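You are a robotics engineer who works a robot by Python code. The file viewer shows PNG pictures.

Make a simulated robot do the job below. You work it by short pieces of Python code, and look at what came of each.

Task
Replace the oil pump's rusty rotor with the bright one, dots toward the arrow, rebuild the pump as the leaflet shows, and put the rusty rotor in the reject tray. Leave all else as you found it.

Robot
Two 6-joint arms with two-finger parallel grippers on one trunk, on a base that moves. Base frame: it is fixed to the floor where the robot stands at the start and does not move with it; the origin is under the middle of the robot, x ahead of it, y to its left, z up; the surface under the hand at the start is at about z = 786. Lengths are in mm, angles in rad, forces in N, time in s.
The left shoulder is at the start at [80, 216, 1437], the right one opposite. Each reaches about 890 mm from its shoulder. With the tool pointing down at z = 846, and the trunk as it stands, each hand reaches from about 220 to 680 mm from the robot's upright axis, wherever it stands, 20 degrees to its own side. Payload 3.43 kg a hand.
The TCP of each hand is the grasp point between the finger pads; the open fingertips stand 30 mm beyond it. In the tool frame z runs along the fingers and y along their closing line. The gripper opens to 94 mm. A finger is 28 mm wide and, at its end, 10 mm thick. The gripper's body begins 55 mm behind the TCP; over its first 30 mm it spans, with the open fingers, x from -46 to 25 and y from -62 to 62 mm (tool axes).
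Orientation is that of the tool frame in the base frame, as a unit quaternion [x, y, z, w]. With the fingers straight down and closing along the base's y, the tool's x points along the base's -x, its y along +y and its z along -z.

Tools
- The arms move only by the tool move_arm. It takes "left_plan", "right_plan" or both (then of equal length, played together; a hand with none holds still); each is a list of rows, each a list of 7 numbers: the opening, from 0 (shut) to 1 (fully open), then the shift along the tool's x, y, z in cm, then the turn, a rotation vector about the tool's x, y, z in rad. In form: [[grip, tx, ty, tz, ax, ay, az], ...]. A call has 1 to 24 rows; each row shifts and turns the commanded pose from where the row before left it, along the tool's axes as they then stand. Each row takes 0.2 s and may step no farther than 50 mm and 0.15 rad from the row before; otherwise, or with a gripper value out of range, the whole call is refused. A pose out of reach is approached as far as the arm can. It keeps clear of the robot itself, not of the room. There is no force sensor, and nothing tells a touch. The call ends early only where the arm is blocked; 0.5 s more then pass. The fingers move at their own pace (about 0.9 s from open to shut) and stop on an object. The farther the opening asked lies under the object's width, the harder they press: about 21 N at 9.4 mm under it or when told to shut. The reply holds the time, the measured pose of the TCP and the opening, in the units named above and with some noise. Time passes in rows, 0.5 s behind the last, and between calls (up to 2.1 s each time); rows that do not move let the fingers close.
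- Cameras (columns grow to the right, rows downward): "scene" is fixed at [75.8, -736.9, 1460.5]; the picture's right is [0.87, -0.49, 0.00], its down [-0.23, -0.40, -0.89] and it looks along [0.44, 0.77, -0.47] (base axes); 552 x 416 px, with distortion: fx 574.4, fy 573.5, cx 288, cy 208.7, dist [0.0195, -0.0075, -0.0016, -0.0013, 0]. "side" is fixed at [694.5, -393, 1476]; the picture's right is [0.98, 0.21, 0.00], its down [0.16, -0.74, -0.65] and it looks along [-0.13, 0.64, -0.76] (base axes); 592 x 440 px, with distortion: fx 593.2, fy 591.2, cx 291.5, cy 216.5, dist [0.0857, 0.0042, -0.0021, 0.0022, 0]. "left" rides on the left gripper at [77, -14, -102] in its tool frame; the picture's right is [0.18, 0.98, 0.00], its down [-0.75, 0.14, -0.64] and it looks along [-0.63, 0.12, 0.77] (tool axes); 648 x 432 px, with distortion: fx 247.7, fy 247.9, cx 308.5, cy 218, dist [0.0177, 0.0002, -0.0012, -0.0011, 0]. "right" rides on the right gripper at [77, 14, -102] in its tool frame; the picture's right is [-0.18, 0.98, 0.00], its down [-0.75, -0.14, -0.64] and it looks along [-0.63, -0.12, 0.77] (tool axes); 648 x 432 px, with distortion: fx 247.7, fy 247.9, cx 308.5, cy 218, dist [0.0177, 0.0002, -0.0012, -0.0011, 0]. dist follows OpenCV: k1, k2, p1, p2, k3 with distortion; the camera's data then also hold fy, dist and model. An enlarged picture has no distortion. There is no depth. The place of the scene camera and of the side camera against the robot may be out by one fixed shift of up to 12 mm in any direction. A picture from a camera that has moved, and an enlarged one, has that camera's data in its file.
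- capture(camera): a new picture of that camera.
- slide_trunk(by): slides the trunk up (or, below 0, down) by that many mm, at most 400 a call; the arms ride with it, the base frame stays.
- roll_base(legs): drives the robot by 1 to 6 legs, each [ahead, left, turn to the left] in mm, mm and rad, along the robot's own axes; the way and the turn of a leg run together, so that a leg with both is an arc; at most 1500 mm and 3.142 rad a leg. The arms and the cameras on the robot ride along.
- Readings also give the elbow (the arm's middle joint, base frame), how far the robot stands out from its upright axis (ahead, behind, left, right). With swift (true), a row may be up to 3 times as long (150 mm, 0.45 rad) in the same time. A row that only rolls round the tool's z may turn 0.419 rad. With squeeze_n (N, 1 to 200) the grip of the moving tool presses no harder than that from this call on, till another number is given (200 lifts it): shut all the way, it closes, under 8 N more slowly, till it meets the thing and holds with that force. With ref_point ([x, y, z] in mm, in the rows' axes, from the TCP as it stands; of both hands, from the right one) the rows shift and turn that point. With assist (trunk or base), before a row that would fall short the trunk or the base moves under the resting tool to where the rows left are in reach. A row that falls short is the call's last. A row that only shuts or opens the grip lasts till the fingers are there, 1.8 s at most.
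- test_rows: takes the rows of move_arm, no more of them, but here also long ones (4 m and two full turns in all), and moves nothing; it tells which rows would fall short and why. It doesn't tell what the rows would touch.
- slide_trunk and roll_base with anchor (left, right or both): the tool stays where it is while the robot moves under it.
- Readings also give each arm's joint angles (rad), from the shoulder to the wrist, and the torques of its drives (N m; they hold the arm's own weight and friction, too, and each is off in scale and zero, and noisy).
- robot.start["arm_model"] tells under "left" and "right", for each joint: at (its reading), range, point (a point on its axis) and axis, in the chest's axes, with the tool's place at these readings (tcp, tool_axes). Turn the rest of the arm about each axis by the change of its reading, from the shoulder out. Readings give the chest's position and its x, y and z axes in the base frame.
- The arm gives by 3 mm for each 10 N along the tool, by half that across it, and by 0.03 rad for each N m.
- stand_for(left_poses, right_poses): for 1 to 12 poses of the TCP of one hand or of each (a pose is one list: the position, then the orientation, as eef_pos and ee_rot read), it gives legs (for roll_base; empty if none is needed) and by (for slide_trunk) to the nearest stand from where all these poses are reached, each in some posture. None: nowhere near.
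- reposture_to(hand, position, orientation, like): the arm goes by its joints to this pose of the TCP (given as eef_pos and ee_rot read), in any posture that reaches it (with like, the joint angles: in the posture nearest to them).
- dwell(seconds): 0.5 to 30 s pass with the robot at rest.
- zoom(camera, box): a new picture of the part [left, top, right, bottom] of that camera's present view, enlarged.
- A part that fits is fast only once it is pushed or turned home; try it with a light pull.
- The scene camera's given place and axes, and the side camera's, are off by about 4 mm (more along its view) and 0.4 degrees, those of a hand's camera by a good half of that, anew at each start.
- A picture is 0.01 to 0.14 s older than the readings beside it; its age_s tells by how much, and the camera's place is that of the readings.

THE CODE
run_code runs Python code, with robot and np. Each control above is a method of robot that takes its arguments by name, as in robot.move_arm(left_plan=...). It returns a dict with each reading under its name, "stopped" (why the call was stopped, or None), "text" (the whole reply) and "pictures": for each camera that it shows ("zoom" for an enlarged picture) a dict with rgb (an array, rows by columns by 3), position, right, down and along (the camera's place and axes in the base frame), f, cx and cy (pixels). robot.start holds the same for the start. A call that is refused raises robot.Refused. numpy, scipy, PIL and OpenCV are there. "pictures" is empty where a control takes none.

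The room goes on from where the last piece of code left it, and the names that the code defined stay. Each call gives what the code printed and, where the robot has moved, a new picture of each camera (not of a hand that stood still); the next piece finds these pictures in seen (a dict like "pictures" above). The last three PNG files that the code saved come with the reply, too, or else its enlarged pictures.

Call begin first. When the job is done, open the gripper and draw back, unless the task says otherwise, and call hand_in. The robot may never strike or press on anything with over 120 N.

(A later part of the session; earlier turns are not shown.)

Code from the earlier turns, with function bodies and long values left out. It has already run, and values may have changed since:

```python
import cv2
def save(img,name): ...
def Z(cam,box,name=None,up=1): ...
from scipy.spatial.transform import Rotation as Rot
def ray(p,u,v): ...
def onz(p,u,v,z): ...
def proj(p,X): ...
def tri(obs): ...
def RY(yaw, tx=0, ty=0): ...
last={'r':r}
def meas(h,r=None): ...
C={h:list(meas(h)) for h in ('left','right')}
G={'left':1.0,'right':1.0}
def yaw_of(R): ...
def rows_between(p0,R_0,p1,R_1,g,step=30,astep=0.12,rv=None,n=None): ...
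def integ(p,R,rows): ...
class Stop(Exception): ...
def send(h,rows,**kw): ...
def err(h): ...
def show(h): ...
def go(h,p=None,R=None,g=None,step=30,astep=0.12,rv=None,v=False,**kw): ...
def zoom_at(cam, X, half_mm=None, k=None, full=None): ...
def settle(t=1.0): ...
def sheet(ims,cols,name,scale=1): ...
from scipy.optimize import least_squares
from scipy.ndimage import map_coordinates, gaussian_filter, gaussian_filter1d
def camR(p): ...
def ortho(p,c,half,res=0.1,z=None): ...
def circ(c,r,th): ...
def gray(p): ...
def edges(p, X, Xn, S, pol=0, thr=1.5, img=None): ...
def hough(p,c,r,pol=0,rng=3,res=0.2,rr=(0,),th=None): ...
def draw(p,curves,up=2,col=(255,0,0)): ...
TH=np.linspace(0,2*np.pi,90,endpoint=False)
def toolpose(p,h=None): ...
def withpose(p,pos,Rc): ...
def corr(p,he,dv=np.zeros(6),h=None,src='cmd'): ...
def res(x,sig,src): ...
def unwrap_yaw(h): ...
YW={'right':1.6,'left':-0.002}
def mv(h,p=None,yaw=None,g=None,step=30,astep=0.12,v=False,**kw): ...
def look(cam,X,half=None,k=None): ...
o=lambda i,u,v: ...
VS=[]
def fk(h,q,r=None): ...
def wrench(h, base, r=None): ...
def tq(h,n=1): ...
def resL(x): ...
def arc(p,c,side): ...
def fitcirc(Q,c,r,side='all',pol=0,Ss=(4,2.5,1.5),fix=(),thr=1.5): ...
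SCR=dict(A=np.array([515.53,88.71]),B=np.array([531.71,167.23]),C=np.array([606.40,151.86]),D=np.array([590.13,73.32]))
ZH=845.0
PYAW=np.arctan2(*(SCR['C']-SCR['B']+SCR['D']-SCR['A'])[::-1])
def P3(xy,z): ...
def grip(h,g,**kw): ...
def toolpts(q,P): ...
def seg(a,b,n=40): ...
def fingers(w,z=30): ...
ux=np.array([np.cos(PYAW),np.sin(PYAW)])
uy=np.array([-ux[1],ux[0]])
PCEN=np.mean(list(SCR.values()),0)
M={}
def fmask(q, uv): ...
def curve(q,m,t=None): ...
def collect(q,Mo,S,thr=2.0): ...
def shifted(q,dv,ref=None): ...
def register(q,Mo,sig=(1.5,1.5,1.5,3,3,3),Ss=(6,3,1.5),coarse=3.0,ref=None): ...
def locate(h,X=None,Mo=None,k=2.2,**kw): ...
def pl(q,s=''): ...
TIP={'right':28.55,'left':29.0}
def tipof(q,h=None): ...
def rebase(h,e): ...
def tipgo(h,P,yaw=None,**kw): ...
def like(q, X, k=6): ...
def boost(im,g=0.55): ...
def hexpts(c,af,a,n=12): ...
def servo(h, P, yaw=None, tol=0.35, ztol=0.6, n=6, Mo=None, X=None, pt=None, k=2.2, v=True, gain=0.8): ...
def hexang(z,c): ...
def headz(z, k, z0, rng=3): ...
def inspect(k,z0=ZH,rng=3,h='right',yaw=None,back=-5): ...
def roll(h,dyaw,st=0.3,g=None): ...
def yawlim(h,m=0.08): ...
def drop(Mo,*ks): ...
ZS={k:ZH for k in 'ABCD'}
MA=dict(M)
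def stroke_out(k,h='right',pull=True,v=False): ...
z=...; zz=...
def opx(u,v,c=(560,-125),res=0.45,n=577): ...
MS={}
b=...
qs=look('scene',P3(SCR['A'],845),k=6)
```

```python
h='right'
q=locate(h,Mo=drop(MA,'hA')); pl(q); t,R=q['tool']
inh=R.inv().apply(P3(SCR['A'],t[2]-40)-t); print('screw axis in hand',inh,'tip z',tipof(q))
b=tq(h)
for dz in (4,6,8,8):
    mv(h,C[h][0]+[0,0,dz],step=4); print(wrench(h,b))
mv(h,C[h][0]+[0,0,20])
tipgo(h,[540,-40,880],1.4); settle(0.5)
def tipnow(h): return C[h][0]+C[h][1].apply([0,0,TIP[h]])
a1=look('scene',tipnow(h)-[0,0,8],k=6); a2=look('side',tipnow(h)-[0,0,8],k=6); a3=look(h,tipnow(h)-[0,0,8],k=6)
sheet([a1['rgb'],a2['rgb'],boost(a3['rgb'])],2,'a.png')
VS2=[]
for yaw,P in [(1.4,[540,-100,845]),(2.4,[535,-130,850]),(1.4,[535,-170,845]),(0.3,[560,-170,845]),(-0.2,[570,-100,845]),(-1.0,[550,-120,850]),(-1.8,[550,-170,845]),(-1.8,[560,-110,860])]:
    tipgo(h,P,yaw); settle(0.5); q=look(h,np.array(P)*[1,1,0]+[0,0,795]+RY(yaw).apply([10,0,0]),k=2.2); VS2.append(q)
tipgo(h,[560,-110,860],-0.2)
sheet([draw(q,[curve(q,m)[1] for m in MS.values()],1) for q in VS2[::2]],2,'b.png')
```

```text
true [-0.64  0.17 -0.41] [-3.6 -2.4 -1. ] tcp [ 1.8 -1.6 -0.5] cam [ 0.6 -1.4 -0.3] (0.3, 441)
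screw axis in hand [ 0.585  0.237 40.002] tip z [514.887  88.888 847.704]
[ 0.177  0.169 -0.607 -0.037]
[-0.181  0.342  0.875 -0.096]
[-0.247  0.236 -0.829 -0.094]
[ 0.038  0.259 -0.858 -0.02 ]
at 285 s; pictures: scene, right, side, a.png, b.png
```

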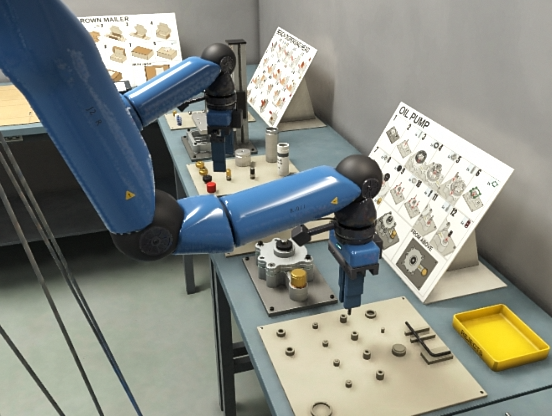

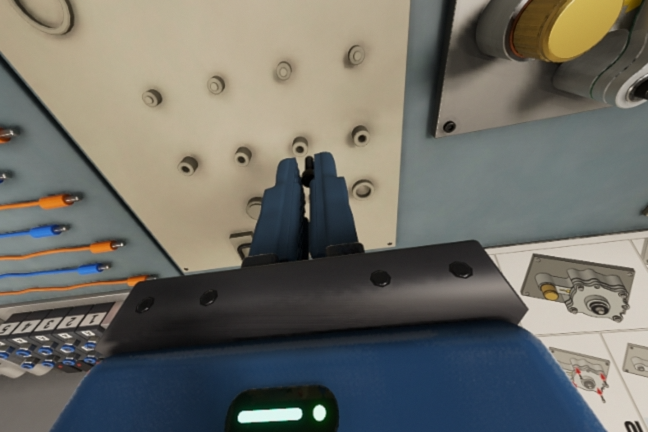

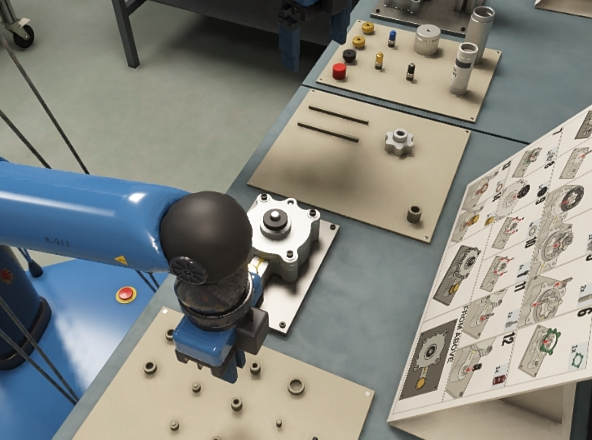

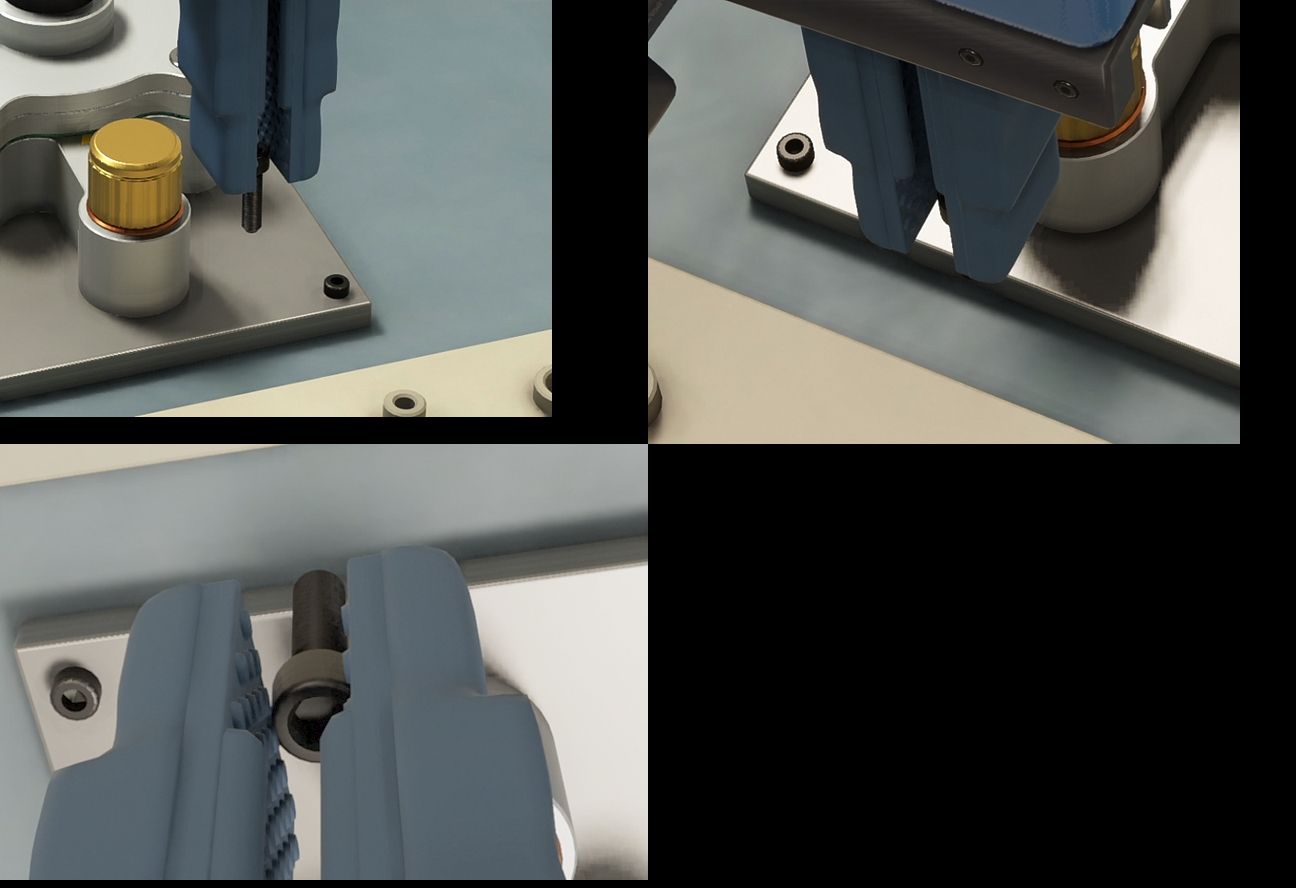

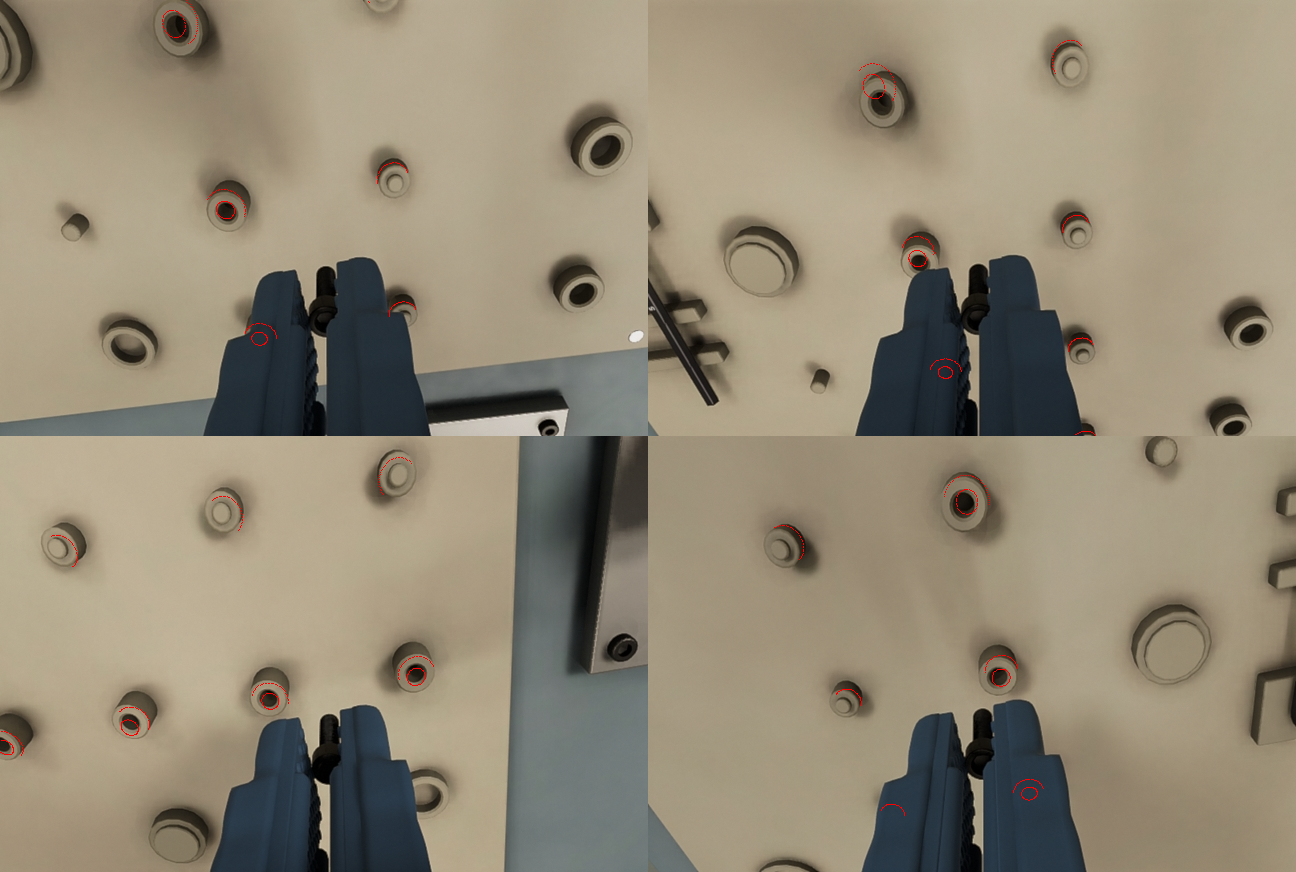

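```python
def BA(Q,Pm,circles,Ss=(6,3,2,1.5),sig=(0.9,0.9,0.9,2.5,2.5,2.5),thr=1.5):
    # Pm: dict name->array ; circles: name->(xy key, zr key, side, pol)
    keys=list(Pm); idx={};n=0
    for k in keys: idx[k]=slice(n,n+len(Pm[k])); n+=len(Pm[k])
    p0=np.concatenate([Pm[k] for k in keys]).astype(float); x=np.r_[p0,np.zeros(6*len(Q))]; sig=np.array(sig)
    mk=lambda x:{c:dict(v=np.r_[x[idx[a]],x[idx[b]]],side=s,pol=p) for c,(a,b,s,p) in circles.items()}
    from scipy.sparse import lil_matrix
    for S in Ss:
        Mo=mk(x); EE=[collect(shifted(q,x[n+6*i:n+6*i+6]),Mo,S,thr) for i,q in enumerate(Q)]
        def f(x):
            Mo=mk(x); r=[]
            for i,(q,E) in enumerate(zip(Q,EE)):
                if not E: continue
                X=np.concatenate([circ(Mo[e[0]]['v'][:3],Mo[e[0]]['v'][3],e[1]) for e in E])
                r.append(((proj(shifted(q,x[n+6*i:n+6*i+6]),X)-np.concatenate([e[3] for e in E]))*np.concatenate([e[4] for e in E])).sum(1))
            return np.concatenate(r)
        m=len(f(x)); pri=lambda x:np.r_[(x[n:].reshape(-1,6)/sig).ravel(),(x[:n]-p0)/20]
        for it in range(3):
            r0=f(x); w=1/np.sqrt(1+(r0/(S/4))**2); F=lambda x:np.r_[f(x)*w,pri(x)]
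            F0=F(x); J=np.stack([(F(x+1e-3*e)-F0)/1e-3 for e in np.eye(len(x))],1)
            x=x-np.linalg.lstsq(J,F0,rcond=None)[0]
    for k in keys: Pm[k]=x[idx[k]].copy()
    print('BA med',np.median(abs(f(x))).round(2),m)
    return mk(x),[shifted(q,x[n+6*i:n+6*i+6]) for i,q in enumerate(Q)],x[n:].reshape(-1,6)
Pm={};cs={}
for i in range(4):
    Pm['s%d'%i]=np.array([577.7,-71.3])-50.6*i*uy; Pm['g%d'%i]=np.array([523.2,-60.3])-50.6*i*uy
    cs['s%d'%i]=('s%d'%i,'si','all',1); cs['so%d'%i]=('s%d'%i,'so','near',-1); cs['g%d'%i]=('g%d'%i,'go','near',-1)
Pm['si']=np.array([797.3,3.1]); Pm['so']=np.array([797.3,6.0]); Pm['go']=np.array([793.3,4.7])
MS0={c:dict(v=np.r_[Pm[a],Pm[b]],side=s,pol=p) for c,(a,b,s,p) in cs.items()}
QS=[register(q,MS0,sig=(1,1,1,2,2,2),Ss=(4,3),coarse=3) for q in VS+VS2]; print(np.array([q['dv'][:3] for q in QS]))
QS0=[shifted(q,np.zeros(6)) for q in VS+VS2]
MS,QS,dv=BA(QS0,Pm,cs,Ss=(8,5,3,2,1.5))
for k,v in Pm.items(): print(k,v)
print(dv[:,:3])
sheet([cv2.resize(ortho(QS[i],P3(Pm[k],Pm['si'][0] if k[0]=='s' else Pm['go'][0]),12,0.08),None,fx=1,fy=1) for k in ('s1','g1') for i in (4,5,8,9)],4,'a.png')
```

```text
[[ 0.056 -0.165  1.771]
 [ 0.186  0.734  1.447]
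 [ 0.347 -0.223  1.677]
 [ 1.332  0.407  2.724]
 [ 0.272 -0.924  1.104]
 [ 1.264 -0.551  1.033]
 [ 0.023 -2.004  0.884]
 [ 1.26  -1.291 -0.497]
 [ 1.706 -0.088  0.814]
 [-0.288  0.274  1.686]
 [ 1.617  0.134  0.964]
 [ 0.644  0.711  1.611]]
BA med 0.16 4673
s0 [576.796 -71.743]
g0 [522.693 -60.696]
s1 [ 566.654 -120.832]
g1 [ 512.67  -109.654]
s2 [ 556.556 -169.887]
g2 [ 502.546 -158.764]
s3 [ 546.428 -218.889]
g3 [ 492.497 -207.843]
si [798.67    3.016]
so [798.559   6.468]
go [793.758   4.868]
[[-0.672 -0.497  0.647]
 [-0.265  0.817 -0.013]
 [-0.026  0.419  0.056]
 [ 0.046  1.019  0.696]
 [-0.1   -0.364  0.195]
 [ 0.027  0.173 -0.42 ]
 [-0.301 -0.627 -0.372]
 [ 0.984 -0.604 -1.038]
 [ 1.115 -0.199  0.341]
 [-0.712 -0.338  0.061]
 [ 0.384  0.049 -0.656]
 [-0.471  0.147  0.497]]
at 285 s; pictures: a.png
```

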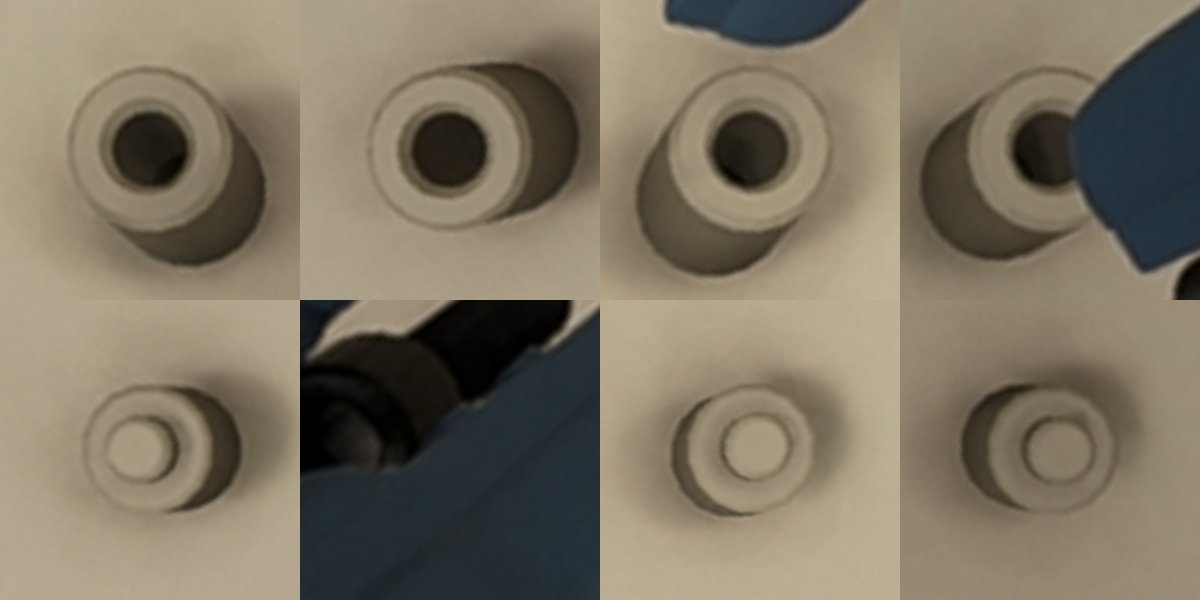

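```python
def intool(q):
    # the same picture with the camera's place given in the tool frame
    t,R=q['tool']; z=withpose(q,R.inv().apply(q['position']-t),R.inv()*camR(q)); z['tool']=(np.zeros(3),Rot.identity()); return z
def fit2(z,c,r,side,pol,Ss=(8,4,2),arcs=None,thr=0.7,img=None):
    # fit xy of a circle at known height, ignoring edges on the fingers
    c=np.array(c,float)
    for S in Ss:
        th=arc(z,c,side) if arcs is None else arcs
        i,e,n,b=edges(z,circ(c,r,th),circ(c,r+.1,th),S,pol,thr,img); ok=fmask(z,e); i,e,n=i[ok],e[ok],n[ok]
        s=least_squares(lambda u:np.r_[((proj(z,circ([*u,c[2]],r,th[i]))-e)*n).sum(1),(u-c[:2])*.3],c[:2],loss='cauchy',f_scale=S/4); c[:2]=s.x
    return c,round(float(np.median(abs(s.fun))),2),len(i)
zt=intool(look('right',tipnow('right')-[0,0,8],k=6))
z0=TIP['right']-4.4; L=20
cv=[circ([0.58,0.24,z0+0.3],4.9,TH),circ([0.58,0.24,z0+6],5,TH),circ([0.58,0.24,z0+6+L-0.7],3,TH)]
im=draw(dict(zt,rgb=boost(zt['rgb'])),cv,3); save(im[250:1050,650:1300],'a.png')
print(fit2(zt,[0.58,0.24,z0+6+L-0.7],2.95,None,1,arcs=np.linspace(-1.6,1.6,50)))
print(fit2(zt,[0.58,0.24,z0+6-0.2],5,None,1,arcs=np.linspace(-1.6,1.6,50)))
print(fit2(zt,[0.58,0.24,z0+0.3],4.9,None,1,arcs=np.linspace(-3.5,-1.4,50)))
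```

```text
(array([ 0.151,  0.263, 49.45 ]), 0.14, 50)
(array([-0.171,  0.611, 29.95 ]), 0.84, 19)
(array([ 0.042,  1.214, 24.45 ]), 0.33, 19)
at 285 s; pictures: a.png
```

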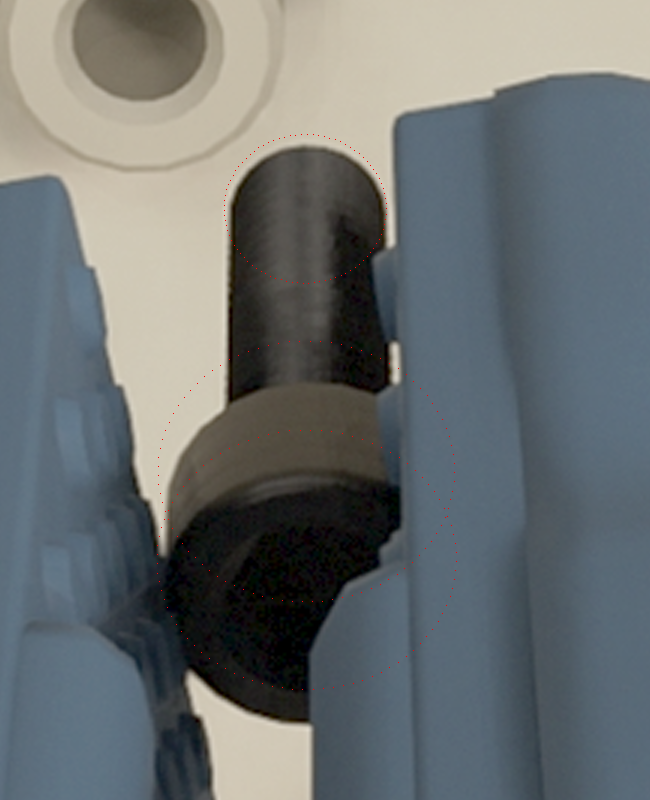

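```python
tipgo('right',[600,-260,900],-0.2)
MA=drop(M,'hA')
FIX={}
def regmulti(Qs,Mos,ref,sig=(8,8,8,10,10,10),d0=None,Ss=(5,3,2,1.5)):
    dv=np.zeros(6) if d0 is None else d0.copy(); sig=np.array(sig,float)
    for S in Ss:
        D=[]
        for q,Mo in zip(Qs,Mos):
            E=collect(shifted(q,dv,ref),Mo,S)
            if E: D.append((q,)+tuple(np.concatenate([e[j] for e in E]) for j in (2,3,4)))
        f=lambda d:np.concatenate([((proj(shifted(q,d,ref),X)-ee)*nn).sum(1) for q,X,ee,nn in D])
        for it in range(3):
            w=1/np.sqrt(1+(f(dv)/(S/4))**2); dv=least_squares(lambda d:np.r_[f(d)*w,d/sig],dv,max_nfev=5).x
    print(dv,np.median(abs(f(dv))),len(w)); return dv
REF=np.array([555.,20,815]); ims=[]
for cam in ('scene','side'):
    Qs=[look(cam,P3(PCEN,830),k=4),look(cam,[540,-110,797],k=4)]
    q=register(Qs[0],MA,sig=(8,8,8,1,1,1),coarse=9,ref=REF,Ss=(8,5,3)); print(q['dv'],q['fit'])
    FIX[cam]=regmulti(Qs,[MA,MS],REF,d0=q['dv'],Ss=(8,5,3,2,1.5))
    for q,Mo in zip(Qs,[MA,MS]):
        q=shifted(q,FIX[cam],REF); ims.append(draw(q,[curve(q,m)[1] for m in Mo.values()],1))
sheet(ims,2,'a.png')
```

```text
[ -0.588 -16.704   2.175   0.019   1.406  -2.858] (0.56, 449)
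[  1.057 -12.806  -0.918  -0.239  -3.02   -7.685] 0.345813642806035 890
[-3.566  0.635  1.731  1.96  -0.731  0.815] (0.47, 740)
[-3.963  1.734  0.304  3.321 -2.754 -0.814] 0.2913700488087862 773
at 287 s; pictures: scene, right, side, a.png
```

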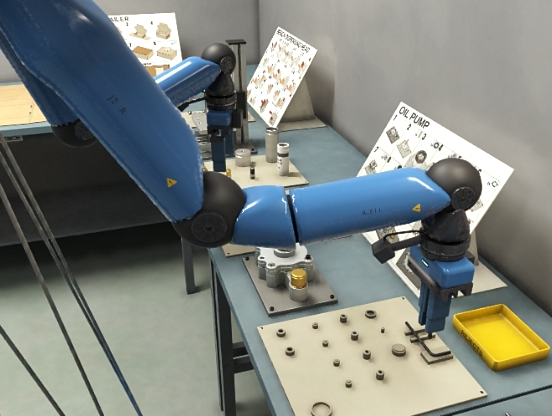

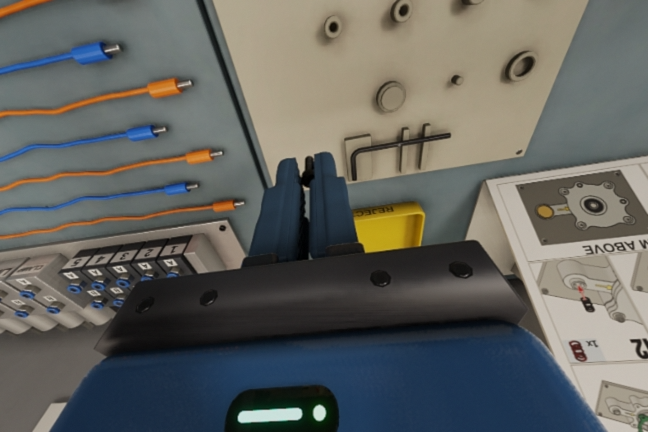

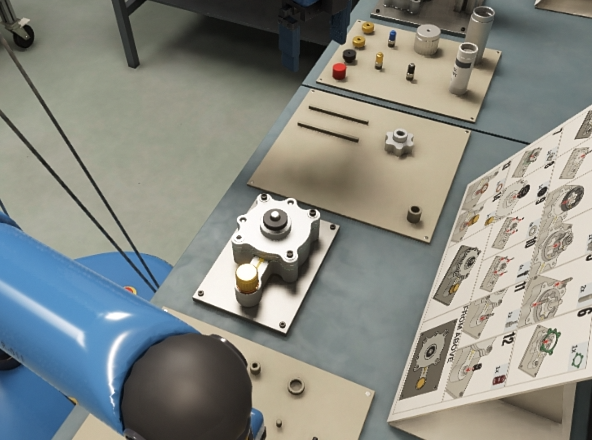

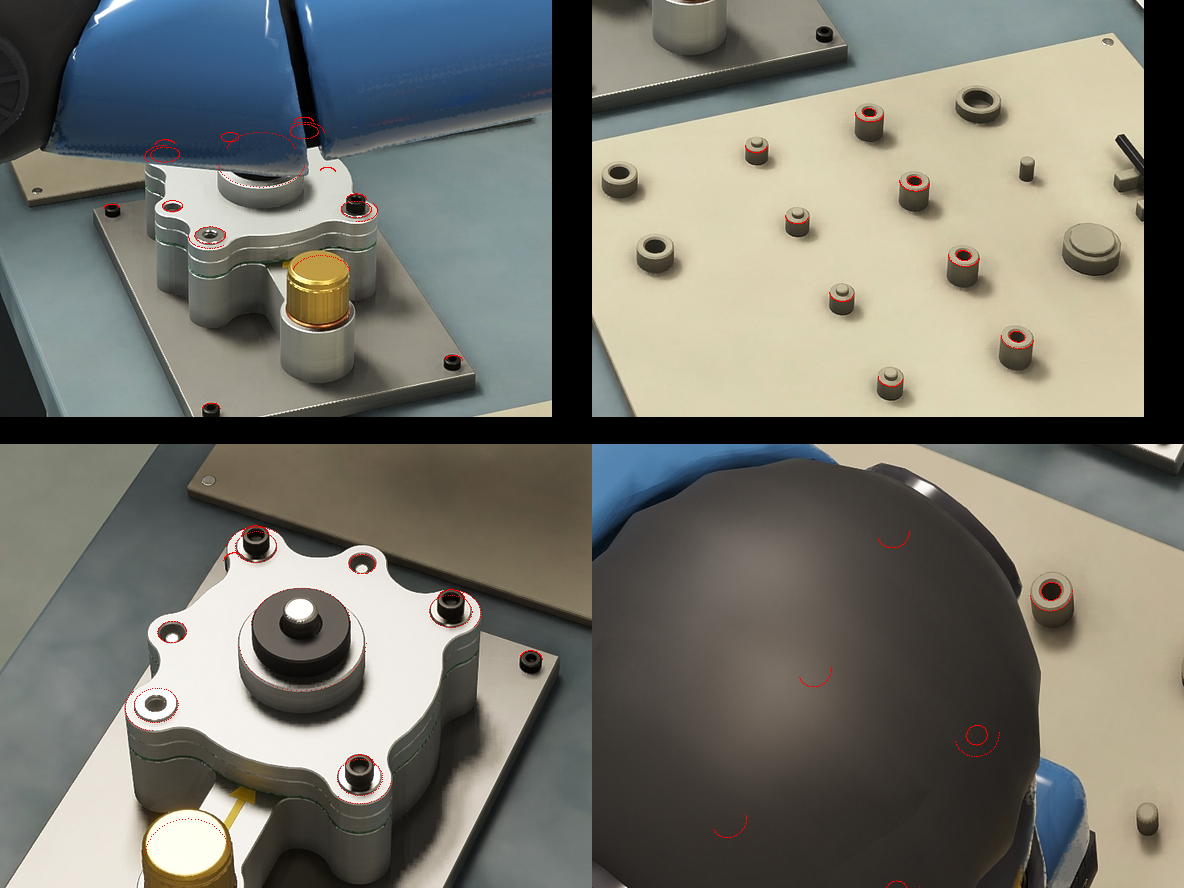

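```python
def fx(cam,X,k=6,Mo=None):
    q=shifted(look(cam,X,k=k),FIX[cam],REF)
    if Mo: q=register(q,Mo,sig=(.7,.7,.7,.3,.3,.3),coarse=0,Ss=(4,2,1.5),ref=np.array(X,float))
    return q
def crop(q,X,half,curves=(),size=400,bst=False):
    # square cut-out round base point X, 'half' mm to each side
    uv=proj(q,X)[0]; d=(np.array(X)-q['position'])@q['along']; hp=half*q['f']/d; s=size/2/hp
    A=np.array([[s,0,size/2-s*uv[0]],[0,s,size/2-s*uv[1]]])
    im=cv2.warpAffine(boost(q['rgb']) if bst else q['rgb'],A,(size,size),flags=cv2.INTER_CUBIC)
    for c in curves:
        for u,v in proj(q,c)*s+A[:,2]:
            if 0<=u<size-1 and 0<=v<size-1: im[int(round(v)),int(round(u))]=(255,0,0)
    return im
SOCK={i:Pm['s%d'%i].copy() for i in range(4)}; PEG={i:Pm['g%d'%i].copy() for i in range(4)}; ZSO=799.3
pt=np.array([0.15,0.26,50.1])
tipgo('right',P3(SOCK[0],860),-0.65)
q=servo('right',P3(SOCK[0],ZSO+2.5),pt=pt,Mo=MS,X=P3(SOCK[0]-20*ux,797),tol=0.3,k=2)
def screwcurves(q,pt):
    return [toolpts(q,circ(pt-[0,0,0.7],2.95,TH)),toolpts(q,circ(pt-[0,0,12],2.95,TH))]
qs=fx('scene',P3(SOCK[0],803),Mo=MS); qh=like(q,P3(SOCK[0],803))
cv=screwcurves(q,pt)+[circ(P3(SOCK[0],798.67),3.02,TH)]
sheet([crop(qs,P3(SOCK[0],805),14,cv,500),crop(qh,P3(SOCK[0],803),14,cv,500)],2,'a.png')
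```

```text
servo [-0.29  0.02 -0.23] [-0.3 -1.2  3.5] (0.21, 352)
at 289 s; pictures: scene, right, side, a.png
```

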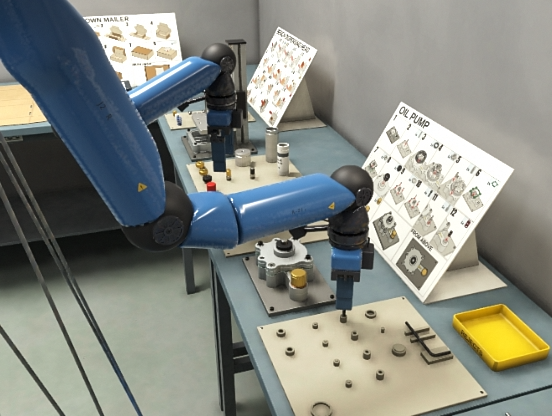

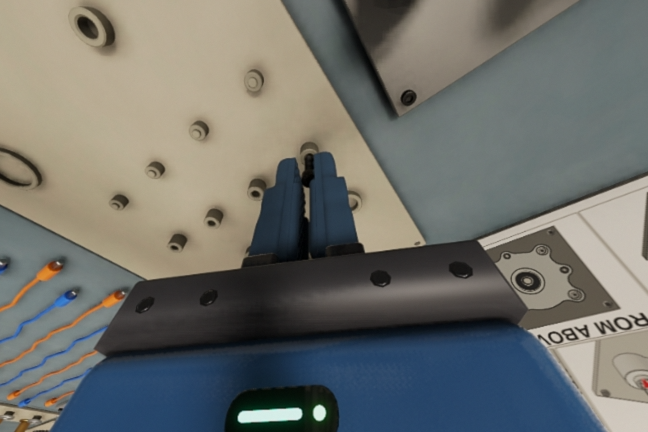

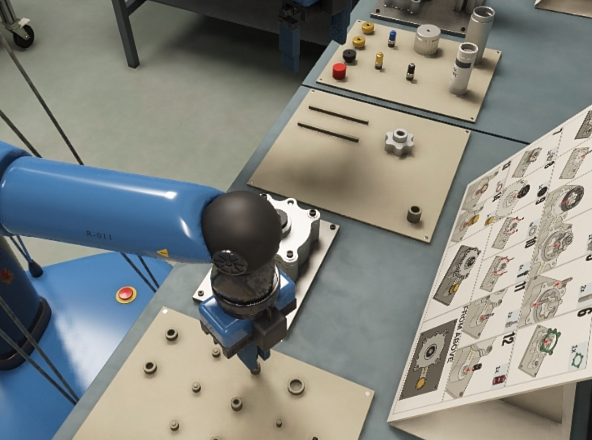

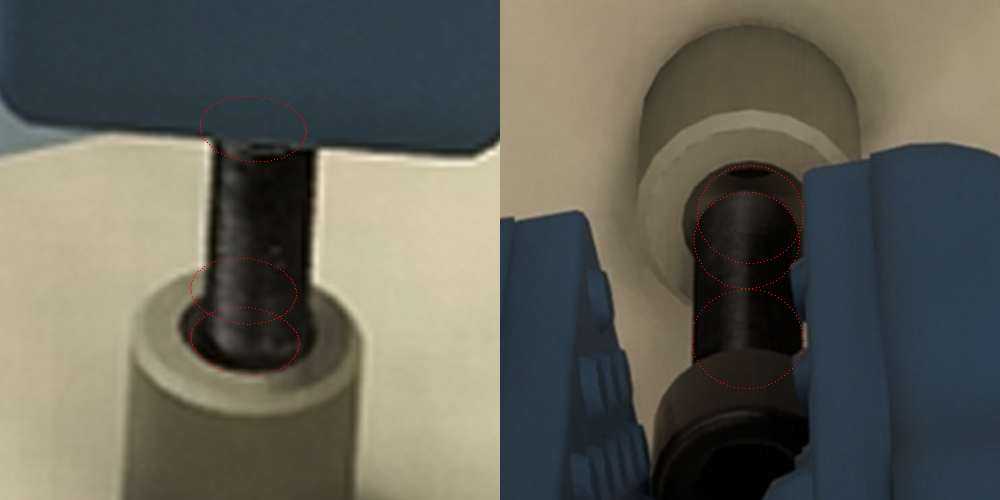

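```python
def cylcurves(q,x,r,Ls,rt=None):
    # x: tip xyz + lean (dx,dy per mm upward); silhouettes over Ls=(l0,l1) above the tip, and the tip's outline
    tip=np.array(x[:3]); a=np.array([x[3],x[4],1.]); a/=np.linalg.norm(a)
    d=tip-q['position']; s=np.cross(a,d); s/=np.linalg.norm(s); f=np.cross(a,s); f*=-np.sign(f@d)
    l=np.linspace(*Ls,30)[:,None]; th=np.linspace(-1.2,1.2,30)[:,None]; ring=np.cos(th)*f+np.sin(th)*s
    rt=r if rt is None else rt
    return [(tip+l*a+sg*r*s,tip+l*a+sg*(r+.1)*s) for sg in (1,-1)]+[(tip+0.7*a+rt*ring,tip+0.7*a+(rt+.1)*ring)]
def fitcyl(Qs,x0,r=2.9,Ls=(1.5,11),Ss=(12,6,3,2),sig=(2,2,2,.05,.05),pol=1):
    x0=np.array(x0,float); x=x0.copy()
    for S in Ss:
        E=[]
        for j,q in enumerate(Qs):
            Sq=S*q['f']/((x[:3]-q['position'])@q['along'])/8
            for c,(X,Xn) in enumerate(cylcurves(q,x,r,Ls)):
                i,e,n,b=edges(q,X,Xn,max(Sq,1.5),pol,2.5)
                if len(i): ok=fmask(q,e); E.append((j,c,i[ok],e[ok],n[ok]))
        def f(x):
            cc=[cylcurves(q,x,r,Ls) for q in Qs]
            return np.concatenate([((proj(Qs[j],cc[j][c][0][i])-e)*n).sum(1) for j,c,i,e,n in E if len(i)]+[(x-x0)/np.array(sig)])
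        s=least_squares(f,x,loss='cauchy',f_scale=max(S/6,0.5)); x=s.x
    return x,round(float(np.median(abs(s.fun))),2),[(j,c,len(i)) for j,c,i,e,n in E]
def measure_screw(zt0=52.0,h='right'):
    P=P3(SOCK[0]-22*uy-18*ux,812)
    mv(h,C[h][0]*[1,1,0]+[0,0,max(C[h][0][2],812+zt0)]); mv(h,P+[0,0,zt0],-0.65); settle(0.5)
    q=locate(h,P3(SOCK[0]-22*uy-25*ux,797),MS,k=2); t,R=q['tool']; X=t+R.apply([0,0,zt0])
    qs=fx('scene',X,k=6,Mo=MS); qh=like(q,X)
    x,fit,ns=fitcyl([qs,qh],np.r_[X,0,0]); pt=R.inv().apply(x[:3]-t); lean=R.inv().apply([x[3],x[4],1])
    print('screw tip in hand',pt.round(2),'lean',lean[:2].round(3),fit,q['fit'],[n for _,_,n in ns])
    ims=[crop(a,x[:3]+[0,0,5],14,[c[0] for c in cylcurves(a,x,2.9,(1.5,11))],350) for a in (qs,qh)]
    return pt,lean,ims
pt,lean,ims=measure_screw(); sheet(ims,2,'a.png')
```

```text
screw tip in hand [-0.64  0.09 51.88] lean [0.021 0.004] 0.11 (0.17, 442) [30, 30, 21, 2, 30, 30]
at 291 s; pictures: scene, right, side, a.png
```

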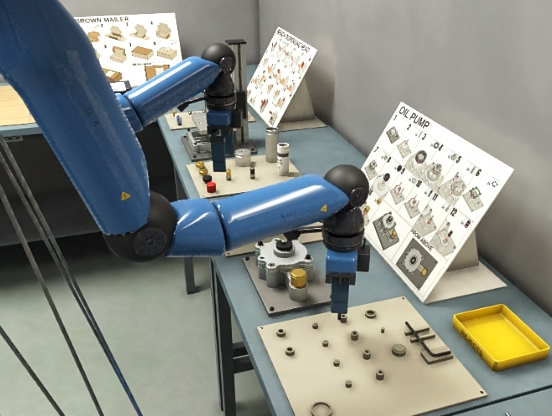

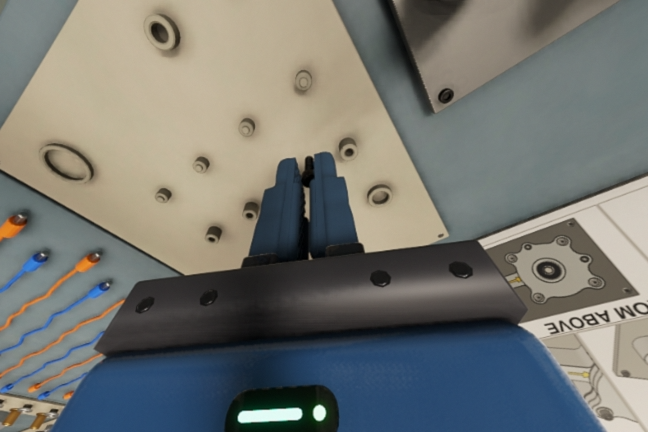

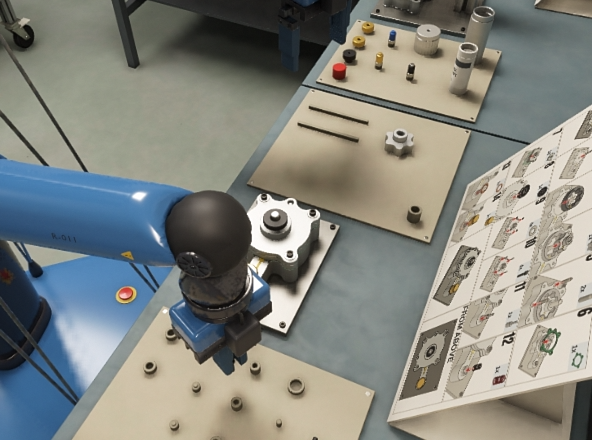

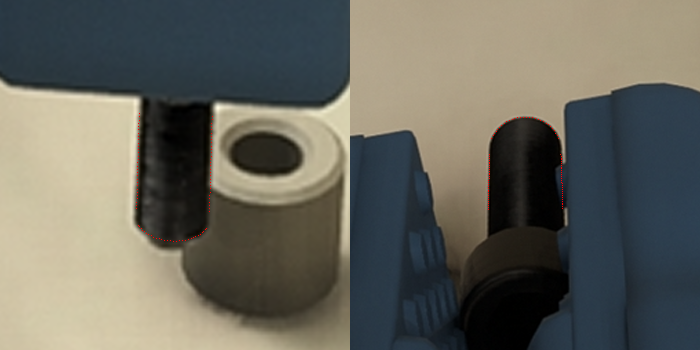

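```python
def descend(h,dist,fmax=4,st=1.0,b=None,v=False):
    b=tq(h,2) if b is None else b; z0=C[h][0][2]; d=0; F=[]
    while d<dist-1e-6:
        s=min(st,dist-d); d+=s; mv(h,C[h][0]-[0,0,s]); w=wrench(h,b); F.append(w[:3])
        if v: print('   ',round(d,1),w.round(2),meas(h)[0])
        if w[2]<-fmax: break
    return d,w
def park_screw(i,pt,h='right'):
    mv(h,P3(SOCK[i],ZSO+12)+[0,0,pt[2]],-0.65)
    q=servo(h,P3(SOCK[i],ZSO+2.0),pt=pt,Mo=MS,X=P3(SOCK[i]-20*ux+(15*uy if i==3 else 0),797),tol=0.35,ztol=1,k=2,v=False,n=8)
    d,w=descend(h,19,4,1.5)
    q=locate(h,P3(SOCK[i]-20*ux,797),MS,k=2); X=toolpts(q,pt)
    print('socket',i,'went',d,'F',w.round(1),'tip',(X-P3(SOCK[i],0)).round(2))
    return X[2]
zz=park_screw(0,pt)
if zz<793:
    mv('right',C['right'][0]+[0,0,1.2]); grip('right',18/94); mv('right',C['right'][0]+[0,0,25])
qs=fx('scene',P3(SOCK[0],803)); save(crop(qs,P3(SOCK[0],805),25),'a.png')
```

```text
socket 0 went 15.0 F [ 0.7  0.3 -4.6 -0. ] tip [  0.38   0.14 787.26]
at 302 s; pictures: scene, right, side, a.png
```

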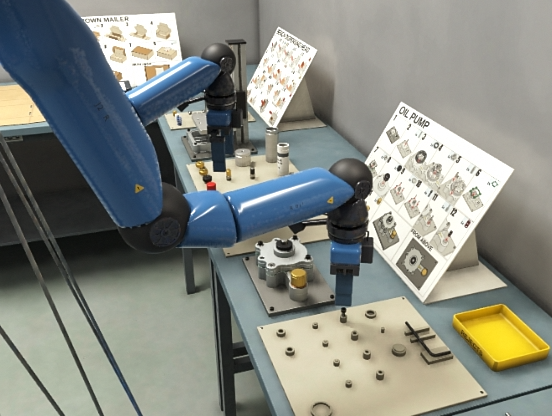

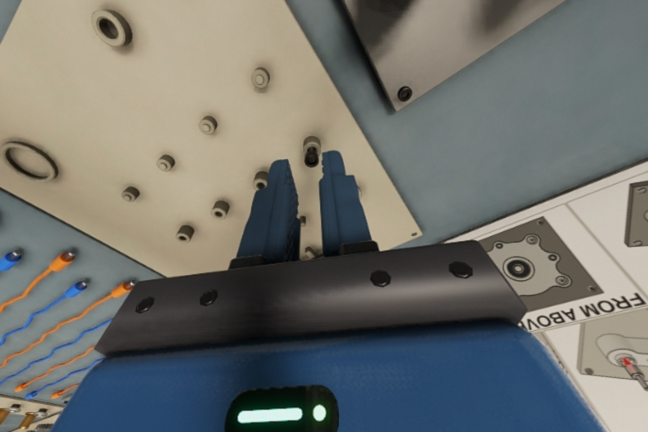

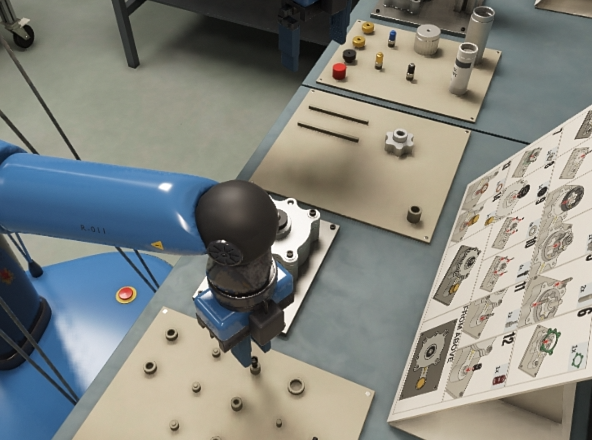

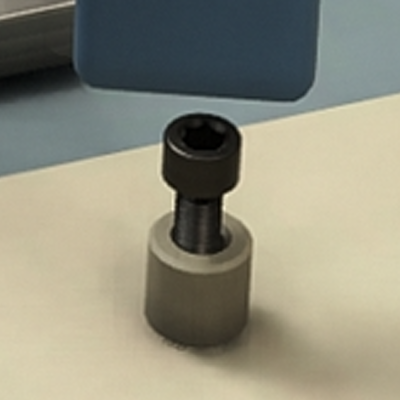

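```python
h='right'
def transit(h,P,yaw=None,z=885):
    # fingertips over everything, then to P
    t=tipnow(h)
    if t[2]<z: mv(h,C[h][0]+[0,0,z-t[2]])
    tipgo(h,P3(P,max(z,P[2] if len(P)>2 else z)),yaw)
transit(h,SCR['C'],PYAW)
Mo=drop(MA,'hC')
servo(h,P3(SCR['C'],850),PYAW,tol=0.8,ztol=1,Mo=MA,v=False); q=servo(h,P3(SCR['C'],840.6),tol=0.4,ztol=0.5,Mo=MA,v=False); print(q['err'])
b=tq(h,2); print(grip(h,0))
for i in range(8):
    roll(h,-0.1); print(round(YW[h],2),wrench(h,b).round(2),last['r']['right_grip_width'])
grip(h,18/94); tipgo(h,P3(SCR['C'],852))
z,zz,a=inspect('C',back=15); save(boost(ortho(z,P3(SCR['C'],zz),9,0.04)),'a.png')
```

```text
[-0.058  0.117 -0.014]
7.9
-0.3 [ 0.71  0.4  -2.51 -0.14] 7.8
-0.4 [-1.13  1.54 -1.86 -0.16] 7.8
-0.5 [-1.04  1.9  -2.27 -0.16] 7.8
-0.6 [ 1.    2.54 -2.91 -0.14] 7.8
-0.7 [ 1.11  3.8  -3.29 -0.15] 7.9
-0.8 [ 1.77  2.9  -3.48 -0.14] 8.4
-0.9 [ 1.24  2.5  -3.82 -0.13] 8.7
-1.0 [ 2.24  2.25 -4.53 -0.14] 8.8
C head z 845.20 (4.7) hex 0.412 (0.65) (0.24, 515)
at 315 s; pictures: scene, right, side, a.png
```

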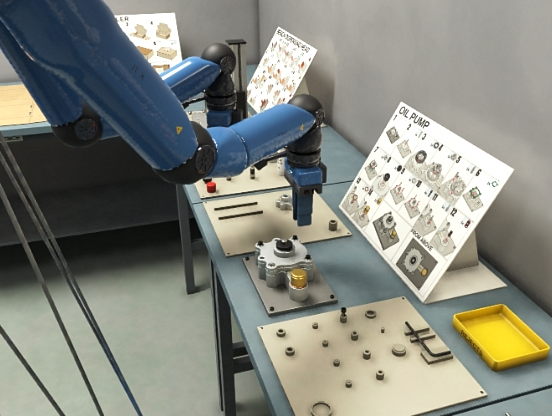

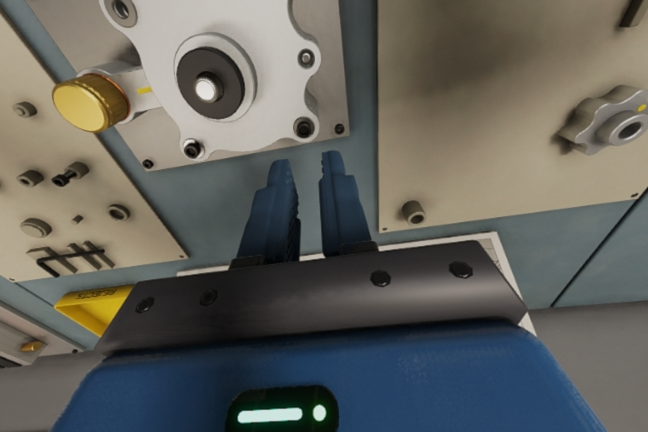

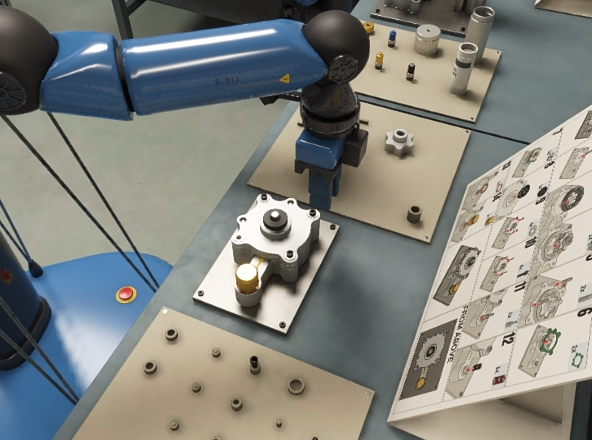

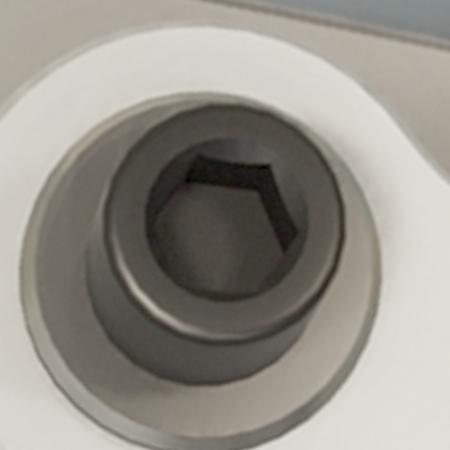

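```python
def start_screw(k,h='right'):
    transit(h,SCR[k],PYAW,z=880)
    servo(h,P3(SCR[k],ZS[k]+5),tol=0.9,ztol=1,Mo=MA,v=False)
ZS['C']=844.95
start_screw('C'); stroke_out('C',pull=False)
tipgo(h,P3(SCR['C'],853)); z,zz,a=inspect('C',ZS['C'],back=15)
```

```text
C z 845.88 err [-0.  -0.2  0.1] w 8.9 8.8 T [0.08 0.09] F [-2.1  1.1  3. ] pull 3.0 N 0.0 mm
C head z 845.48 (4.9) hex -0.099 (0.69) (0.26, 524)
at 336 s; pictures: scene, side, 668_zoom.png, 679_zoom.png, 681_zoom.png
```

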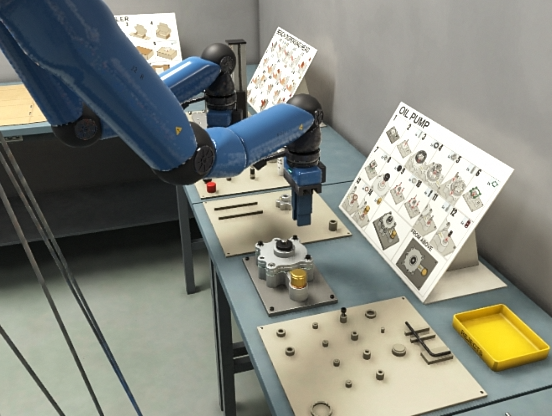

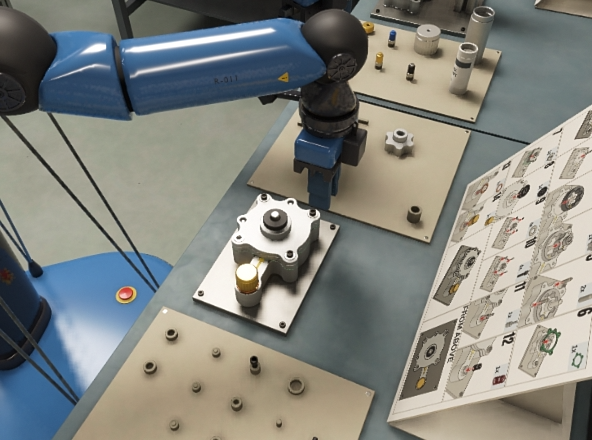

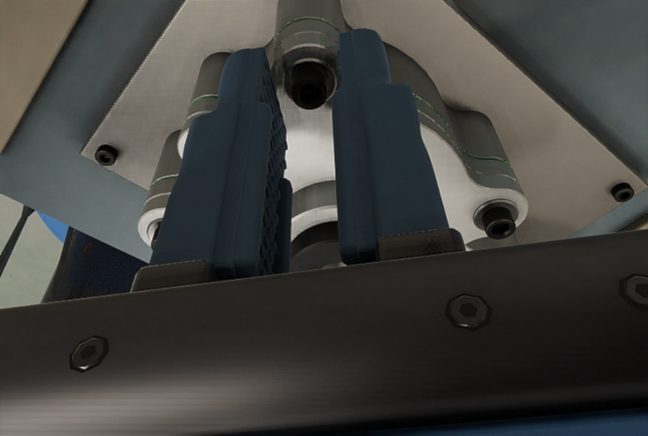

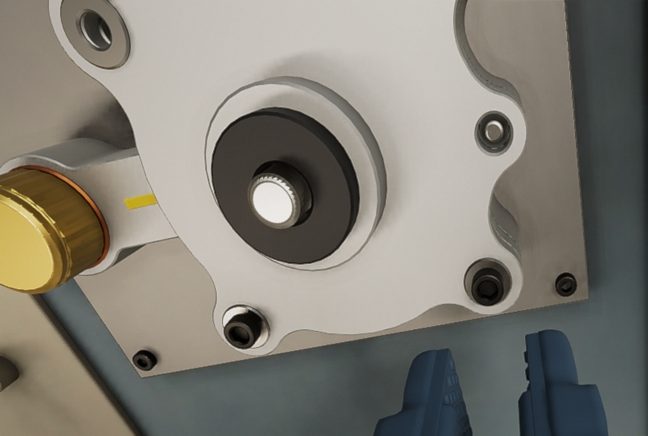

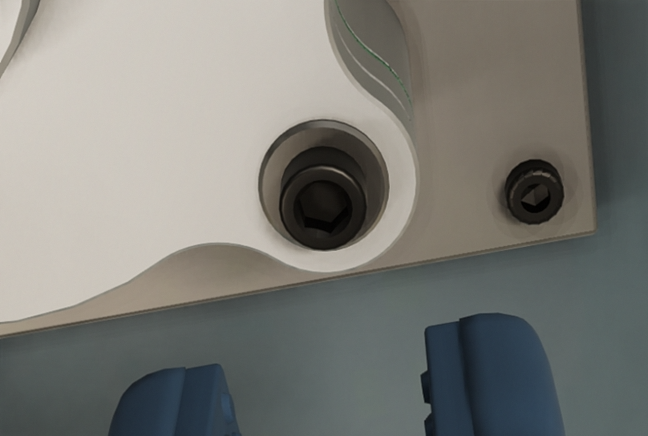

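```python
def tiny(): save(np.zeros((8,8,3)),'t.png')
ZS['C']=845.4
start_screw('C'); stroke_out('C',pull=False)
tipgo(h,P3(SCR['C'],853)); z,zz,a=inspect('C',ZS['C'],back=15); tiny()
```

```text
C z 846.33 err [ 0.5 -1.1 -0.4] w 8.9 8.7 T [-0.01 -0.07] F [ 3.9 -1.4  1.2] pull 1.2 N 0.0 mm
C head z 846.43 (5.2) hex 0.410 (0.65) (0.26, 510)
at 360 s; pictures: scene, side, t.png
```

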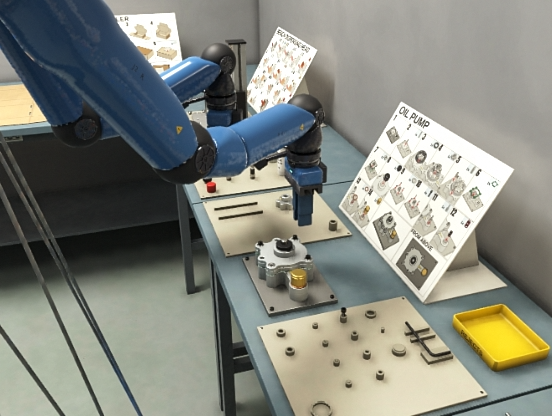

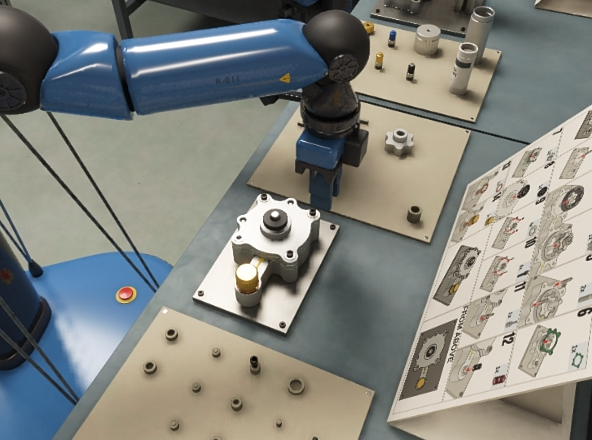

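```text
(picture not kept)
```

```python
def measure_screw(zt0=52.0,h='right'):
    P=P3(SOCK[0]-22*uy-28*ux,816)
    mv(h,P+[0,0,zt0+30],-0.65); mv(h,P+[0,0,zt0]); settle(0.5)
    q=locate(h,P3(SOCK[0]-22*uy-30*ux,797),MS,k=2); t,R=q['tool']; X=t+R.apply([0,0,zt0])
    qs=fx('scene',X,k=6,Mo=MS); qh=like(q,X)
    x,fit,ns=fitcyl([qs,qh],np.r_[X,0,0]); pt=R.inv().apply(x[:3]-t); lean=R.inv().apply([x[3],x[4],1])
    print('screw tip in hand',pt.round(2),'lean',lean[:2].round(3),fit,q['fit'],[n for _,_,n in ns])
    ims=[crop(a,x[:3]+[0,0,5],14,[c[0] for c in cylcurves(a,x,2.9,(1.5,11))],300) for a in (qs,qh)]
    return pt,lean,ims
def finish_out(k,i,h='right'):
    global MA
    for n in range(6):
        if stroke_out(k,pull=ZS[k]>847): break
    else: raise Stop('not free')
    b=tq(h)
    for dz in (4,6,8,8):
        mv(h,C[h][0]+[0,0,dz],step=4); w=wrench(h,b)
        if w[2]>5: raise Stop('drags %s'%w)
    MA=drop(MA,'h'+k)
    mv(h,C[h][0]*[1,1,0]+[0,0,900+TIP[h]]); print('w',last['r'][h+'_grip_width'])
    tipgo(h,[555,-40,900],-0.65)
    pt,lean,ims=measure_screw()
    if np.linalg.norm(pt-[0,0,52])>3: sheet(ims,3,'a.png'); raise Stop('odd')
    zz=park_screw(i,pt)
    if zz<793:
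        mv(h,C[h][0]+[0,0,1.2]); grip(h,18/94); mv(h,C[h][0]+[0,0,25])
    qs=fx('scene',P3(SOCK[i],803)); sheet(ims+[crop(qs,P3(SOCK[i],805),25,size=300)],3,'a.png')
ZS['C']=846.35
start_screw('C'); finish_out('C',1)
```

```text
C z 847.28 err [ 0.1  0.6 -0.6] w 8.9 8.8 T [0.07 0.07] F [0.2 0.4 1.1] pull 1.1 N 0.0 mm
C z 848.21 err [-0.2  0.5 -0.6] w 9.4 8.8 T [-0.01 -0.01] F [-2.   1.2  2.4] pull 8.3 N 0.1 mm
C z 849.14 err [-0.2 -0.6 -0. ] w 8.9 8.8 T [-0.07 -0.06] F [-0.2 -0.1  0.4] pull -0.6 N 3.6 mm
w 8.8
screw tip in hand [ 0.38  0.18 51.62] lean [0.013 0.   ] 0.1 (0.25, 359) [30, 30, 25, 0, 30, 30]
socket 1 went 16.5 F [ 2.1 -0.1 -5.3  0. ] tip [ -0.21   0.4  787.31]
at 425 s; pictures: scene, right, side, a.png
```

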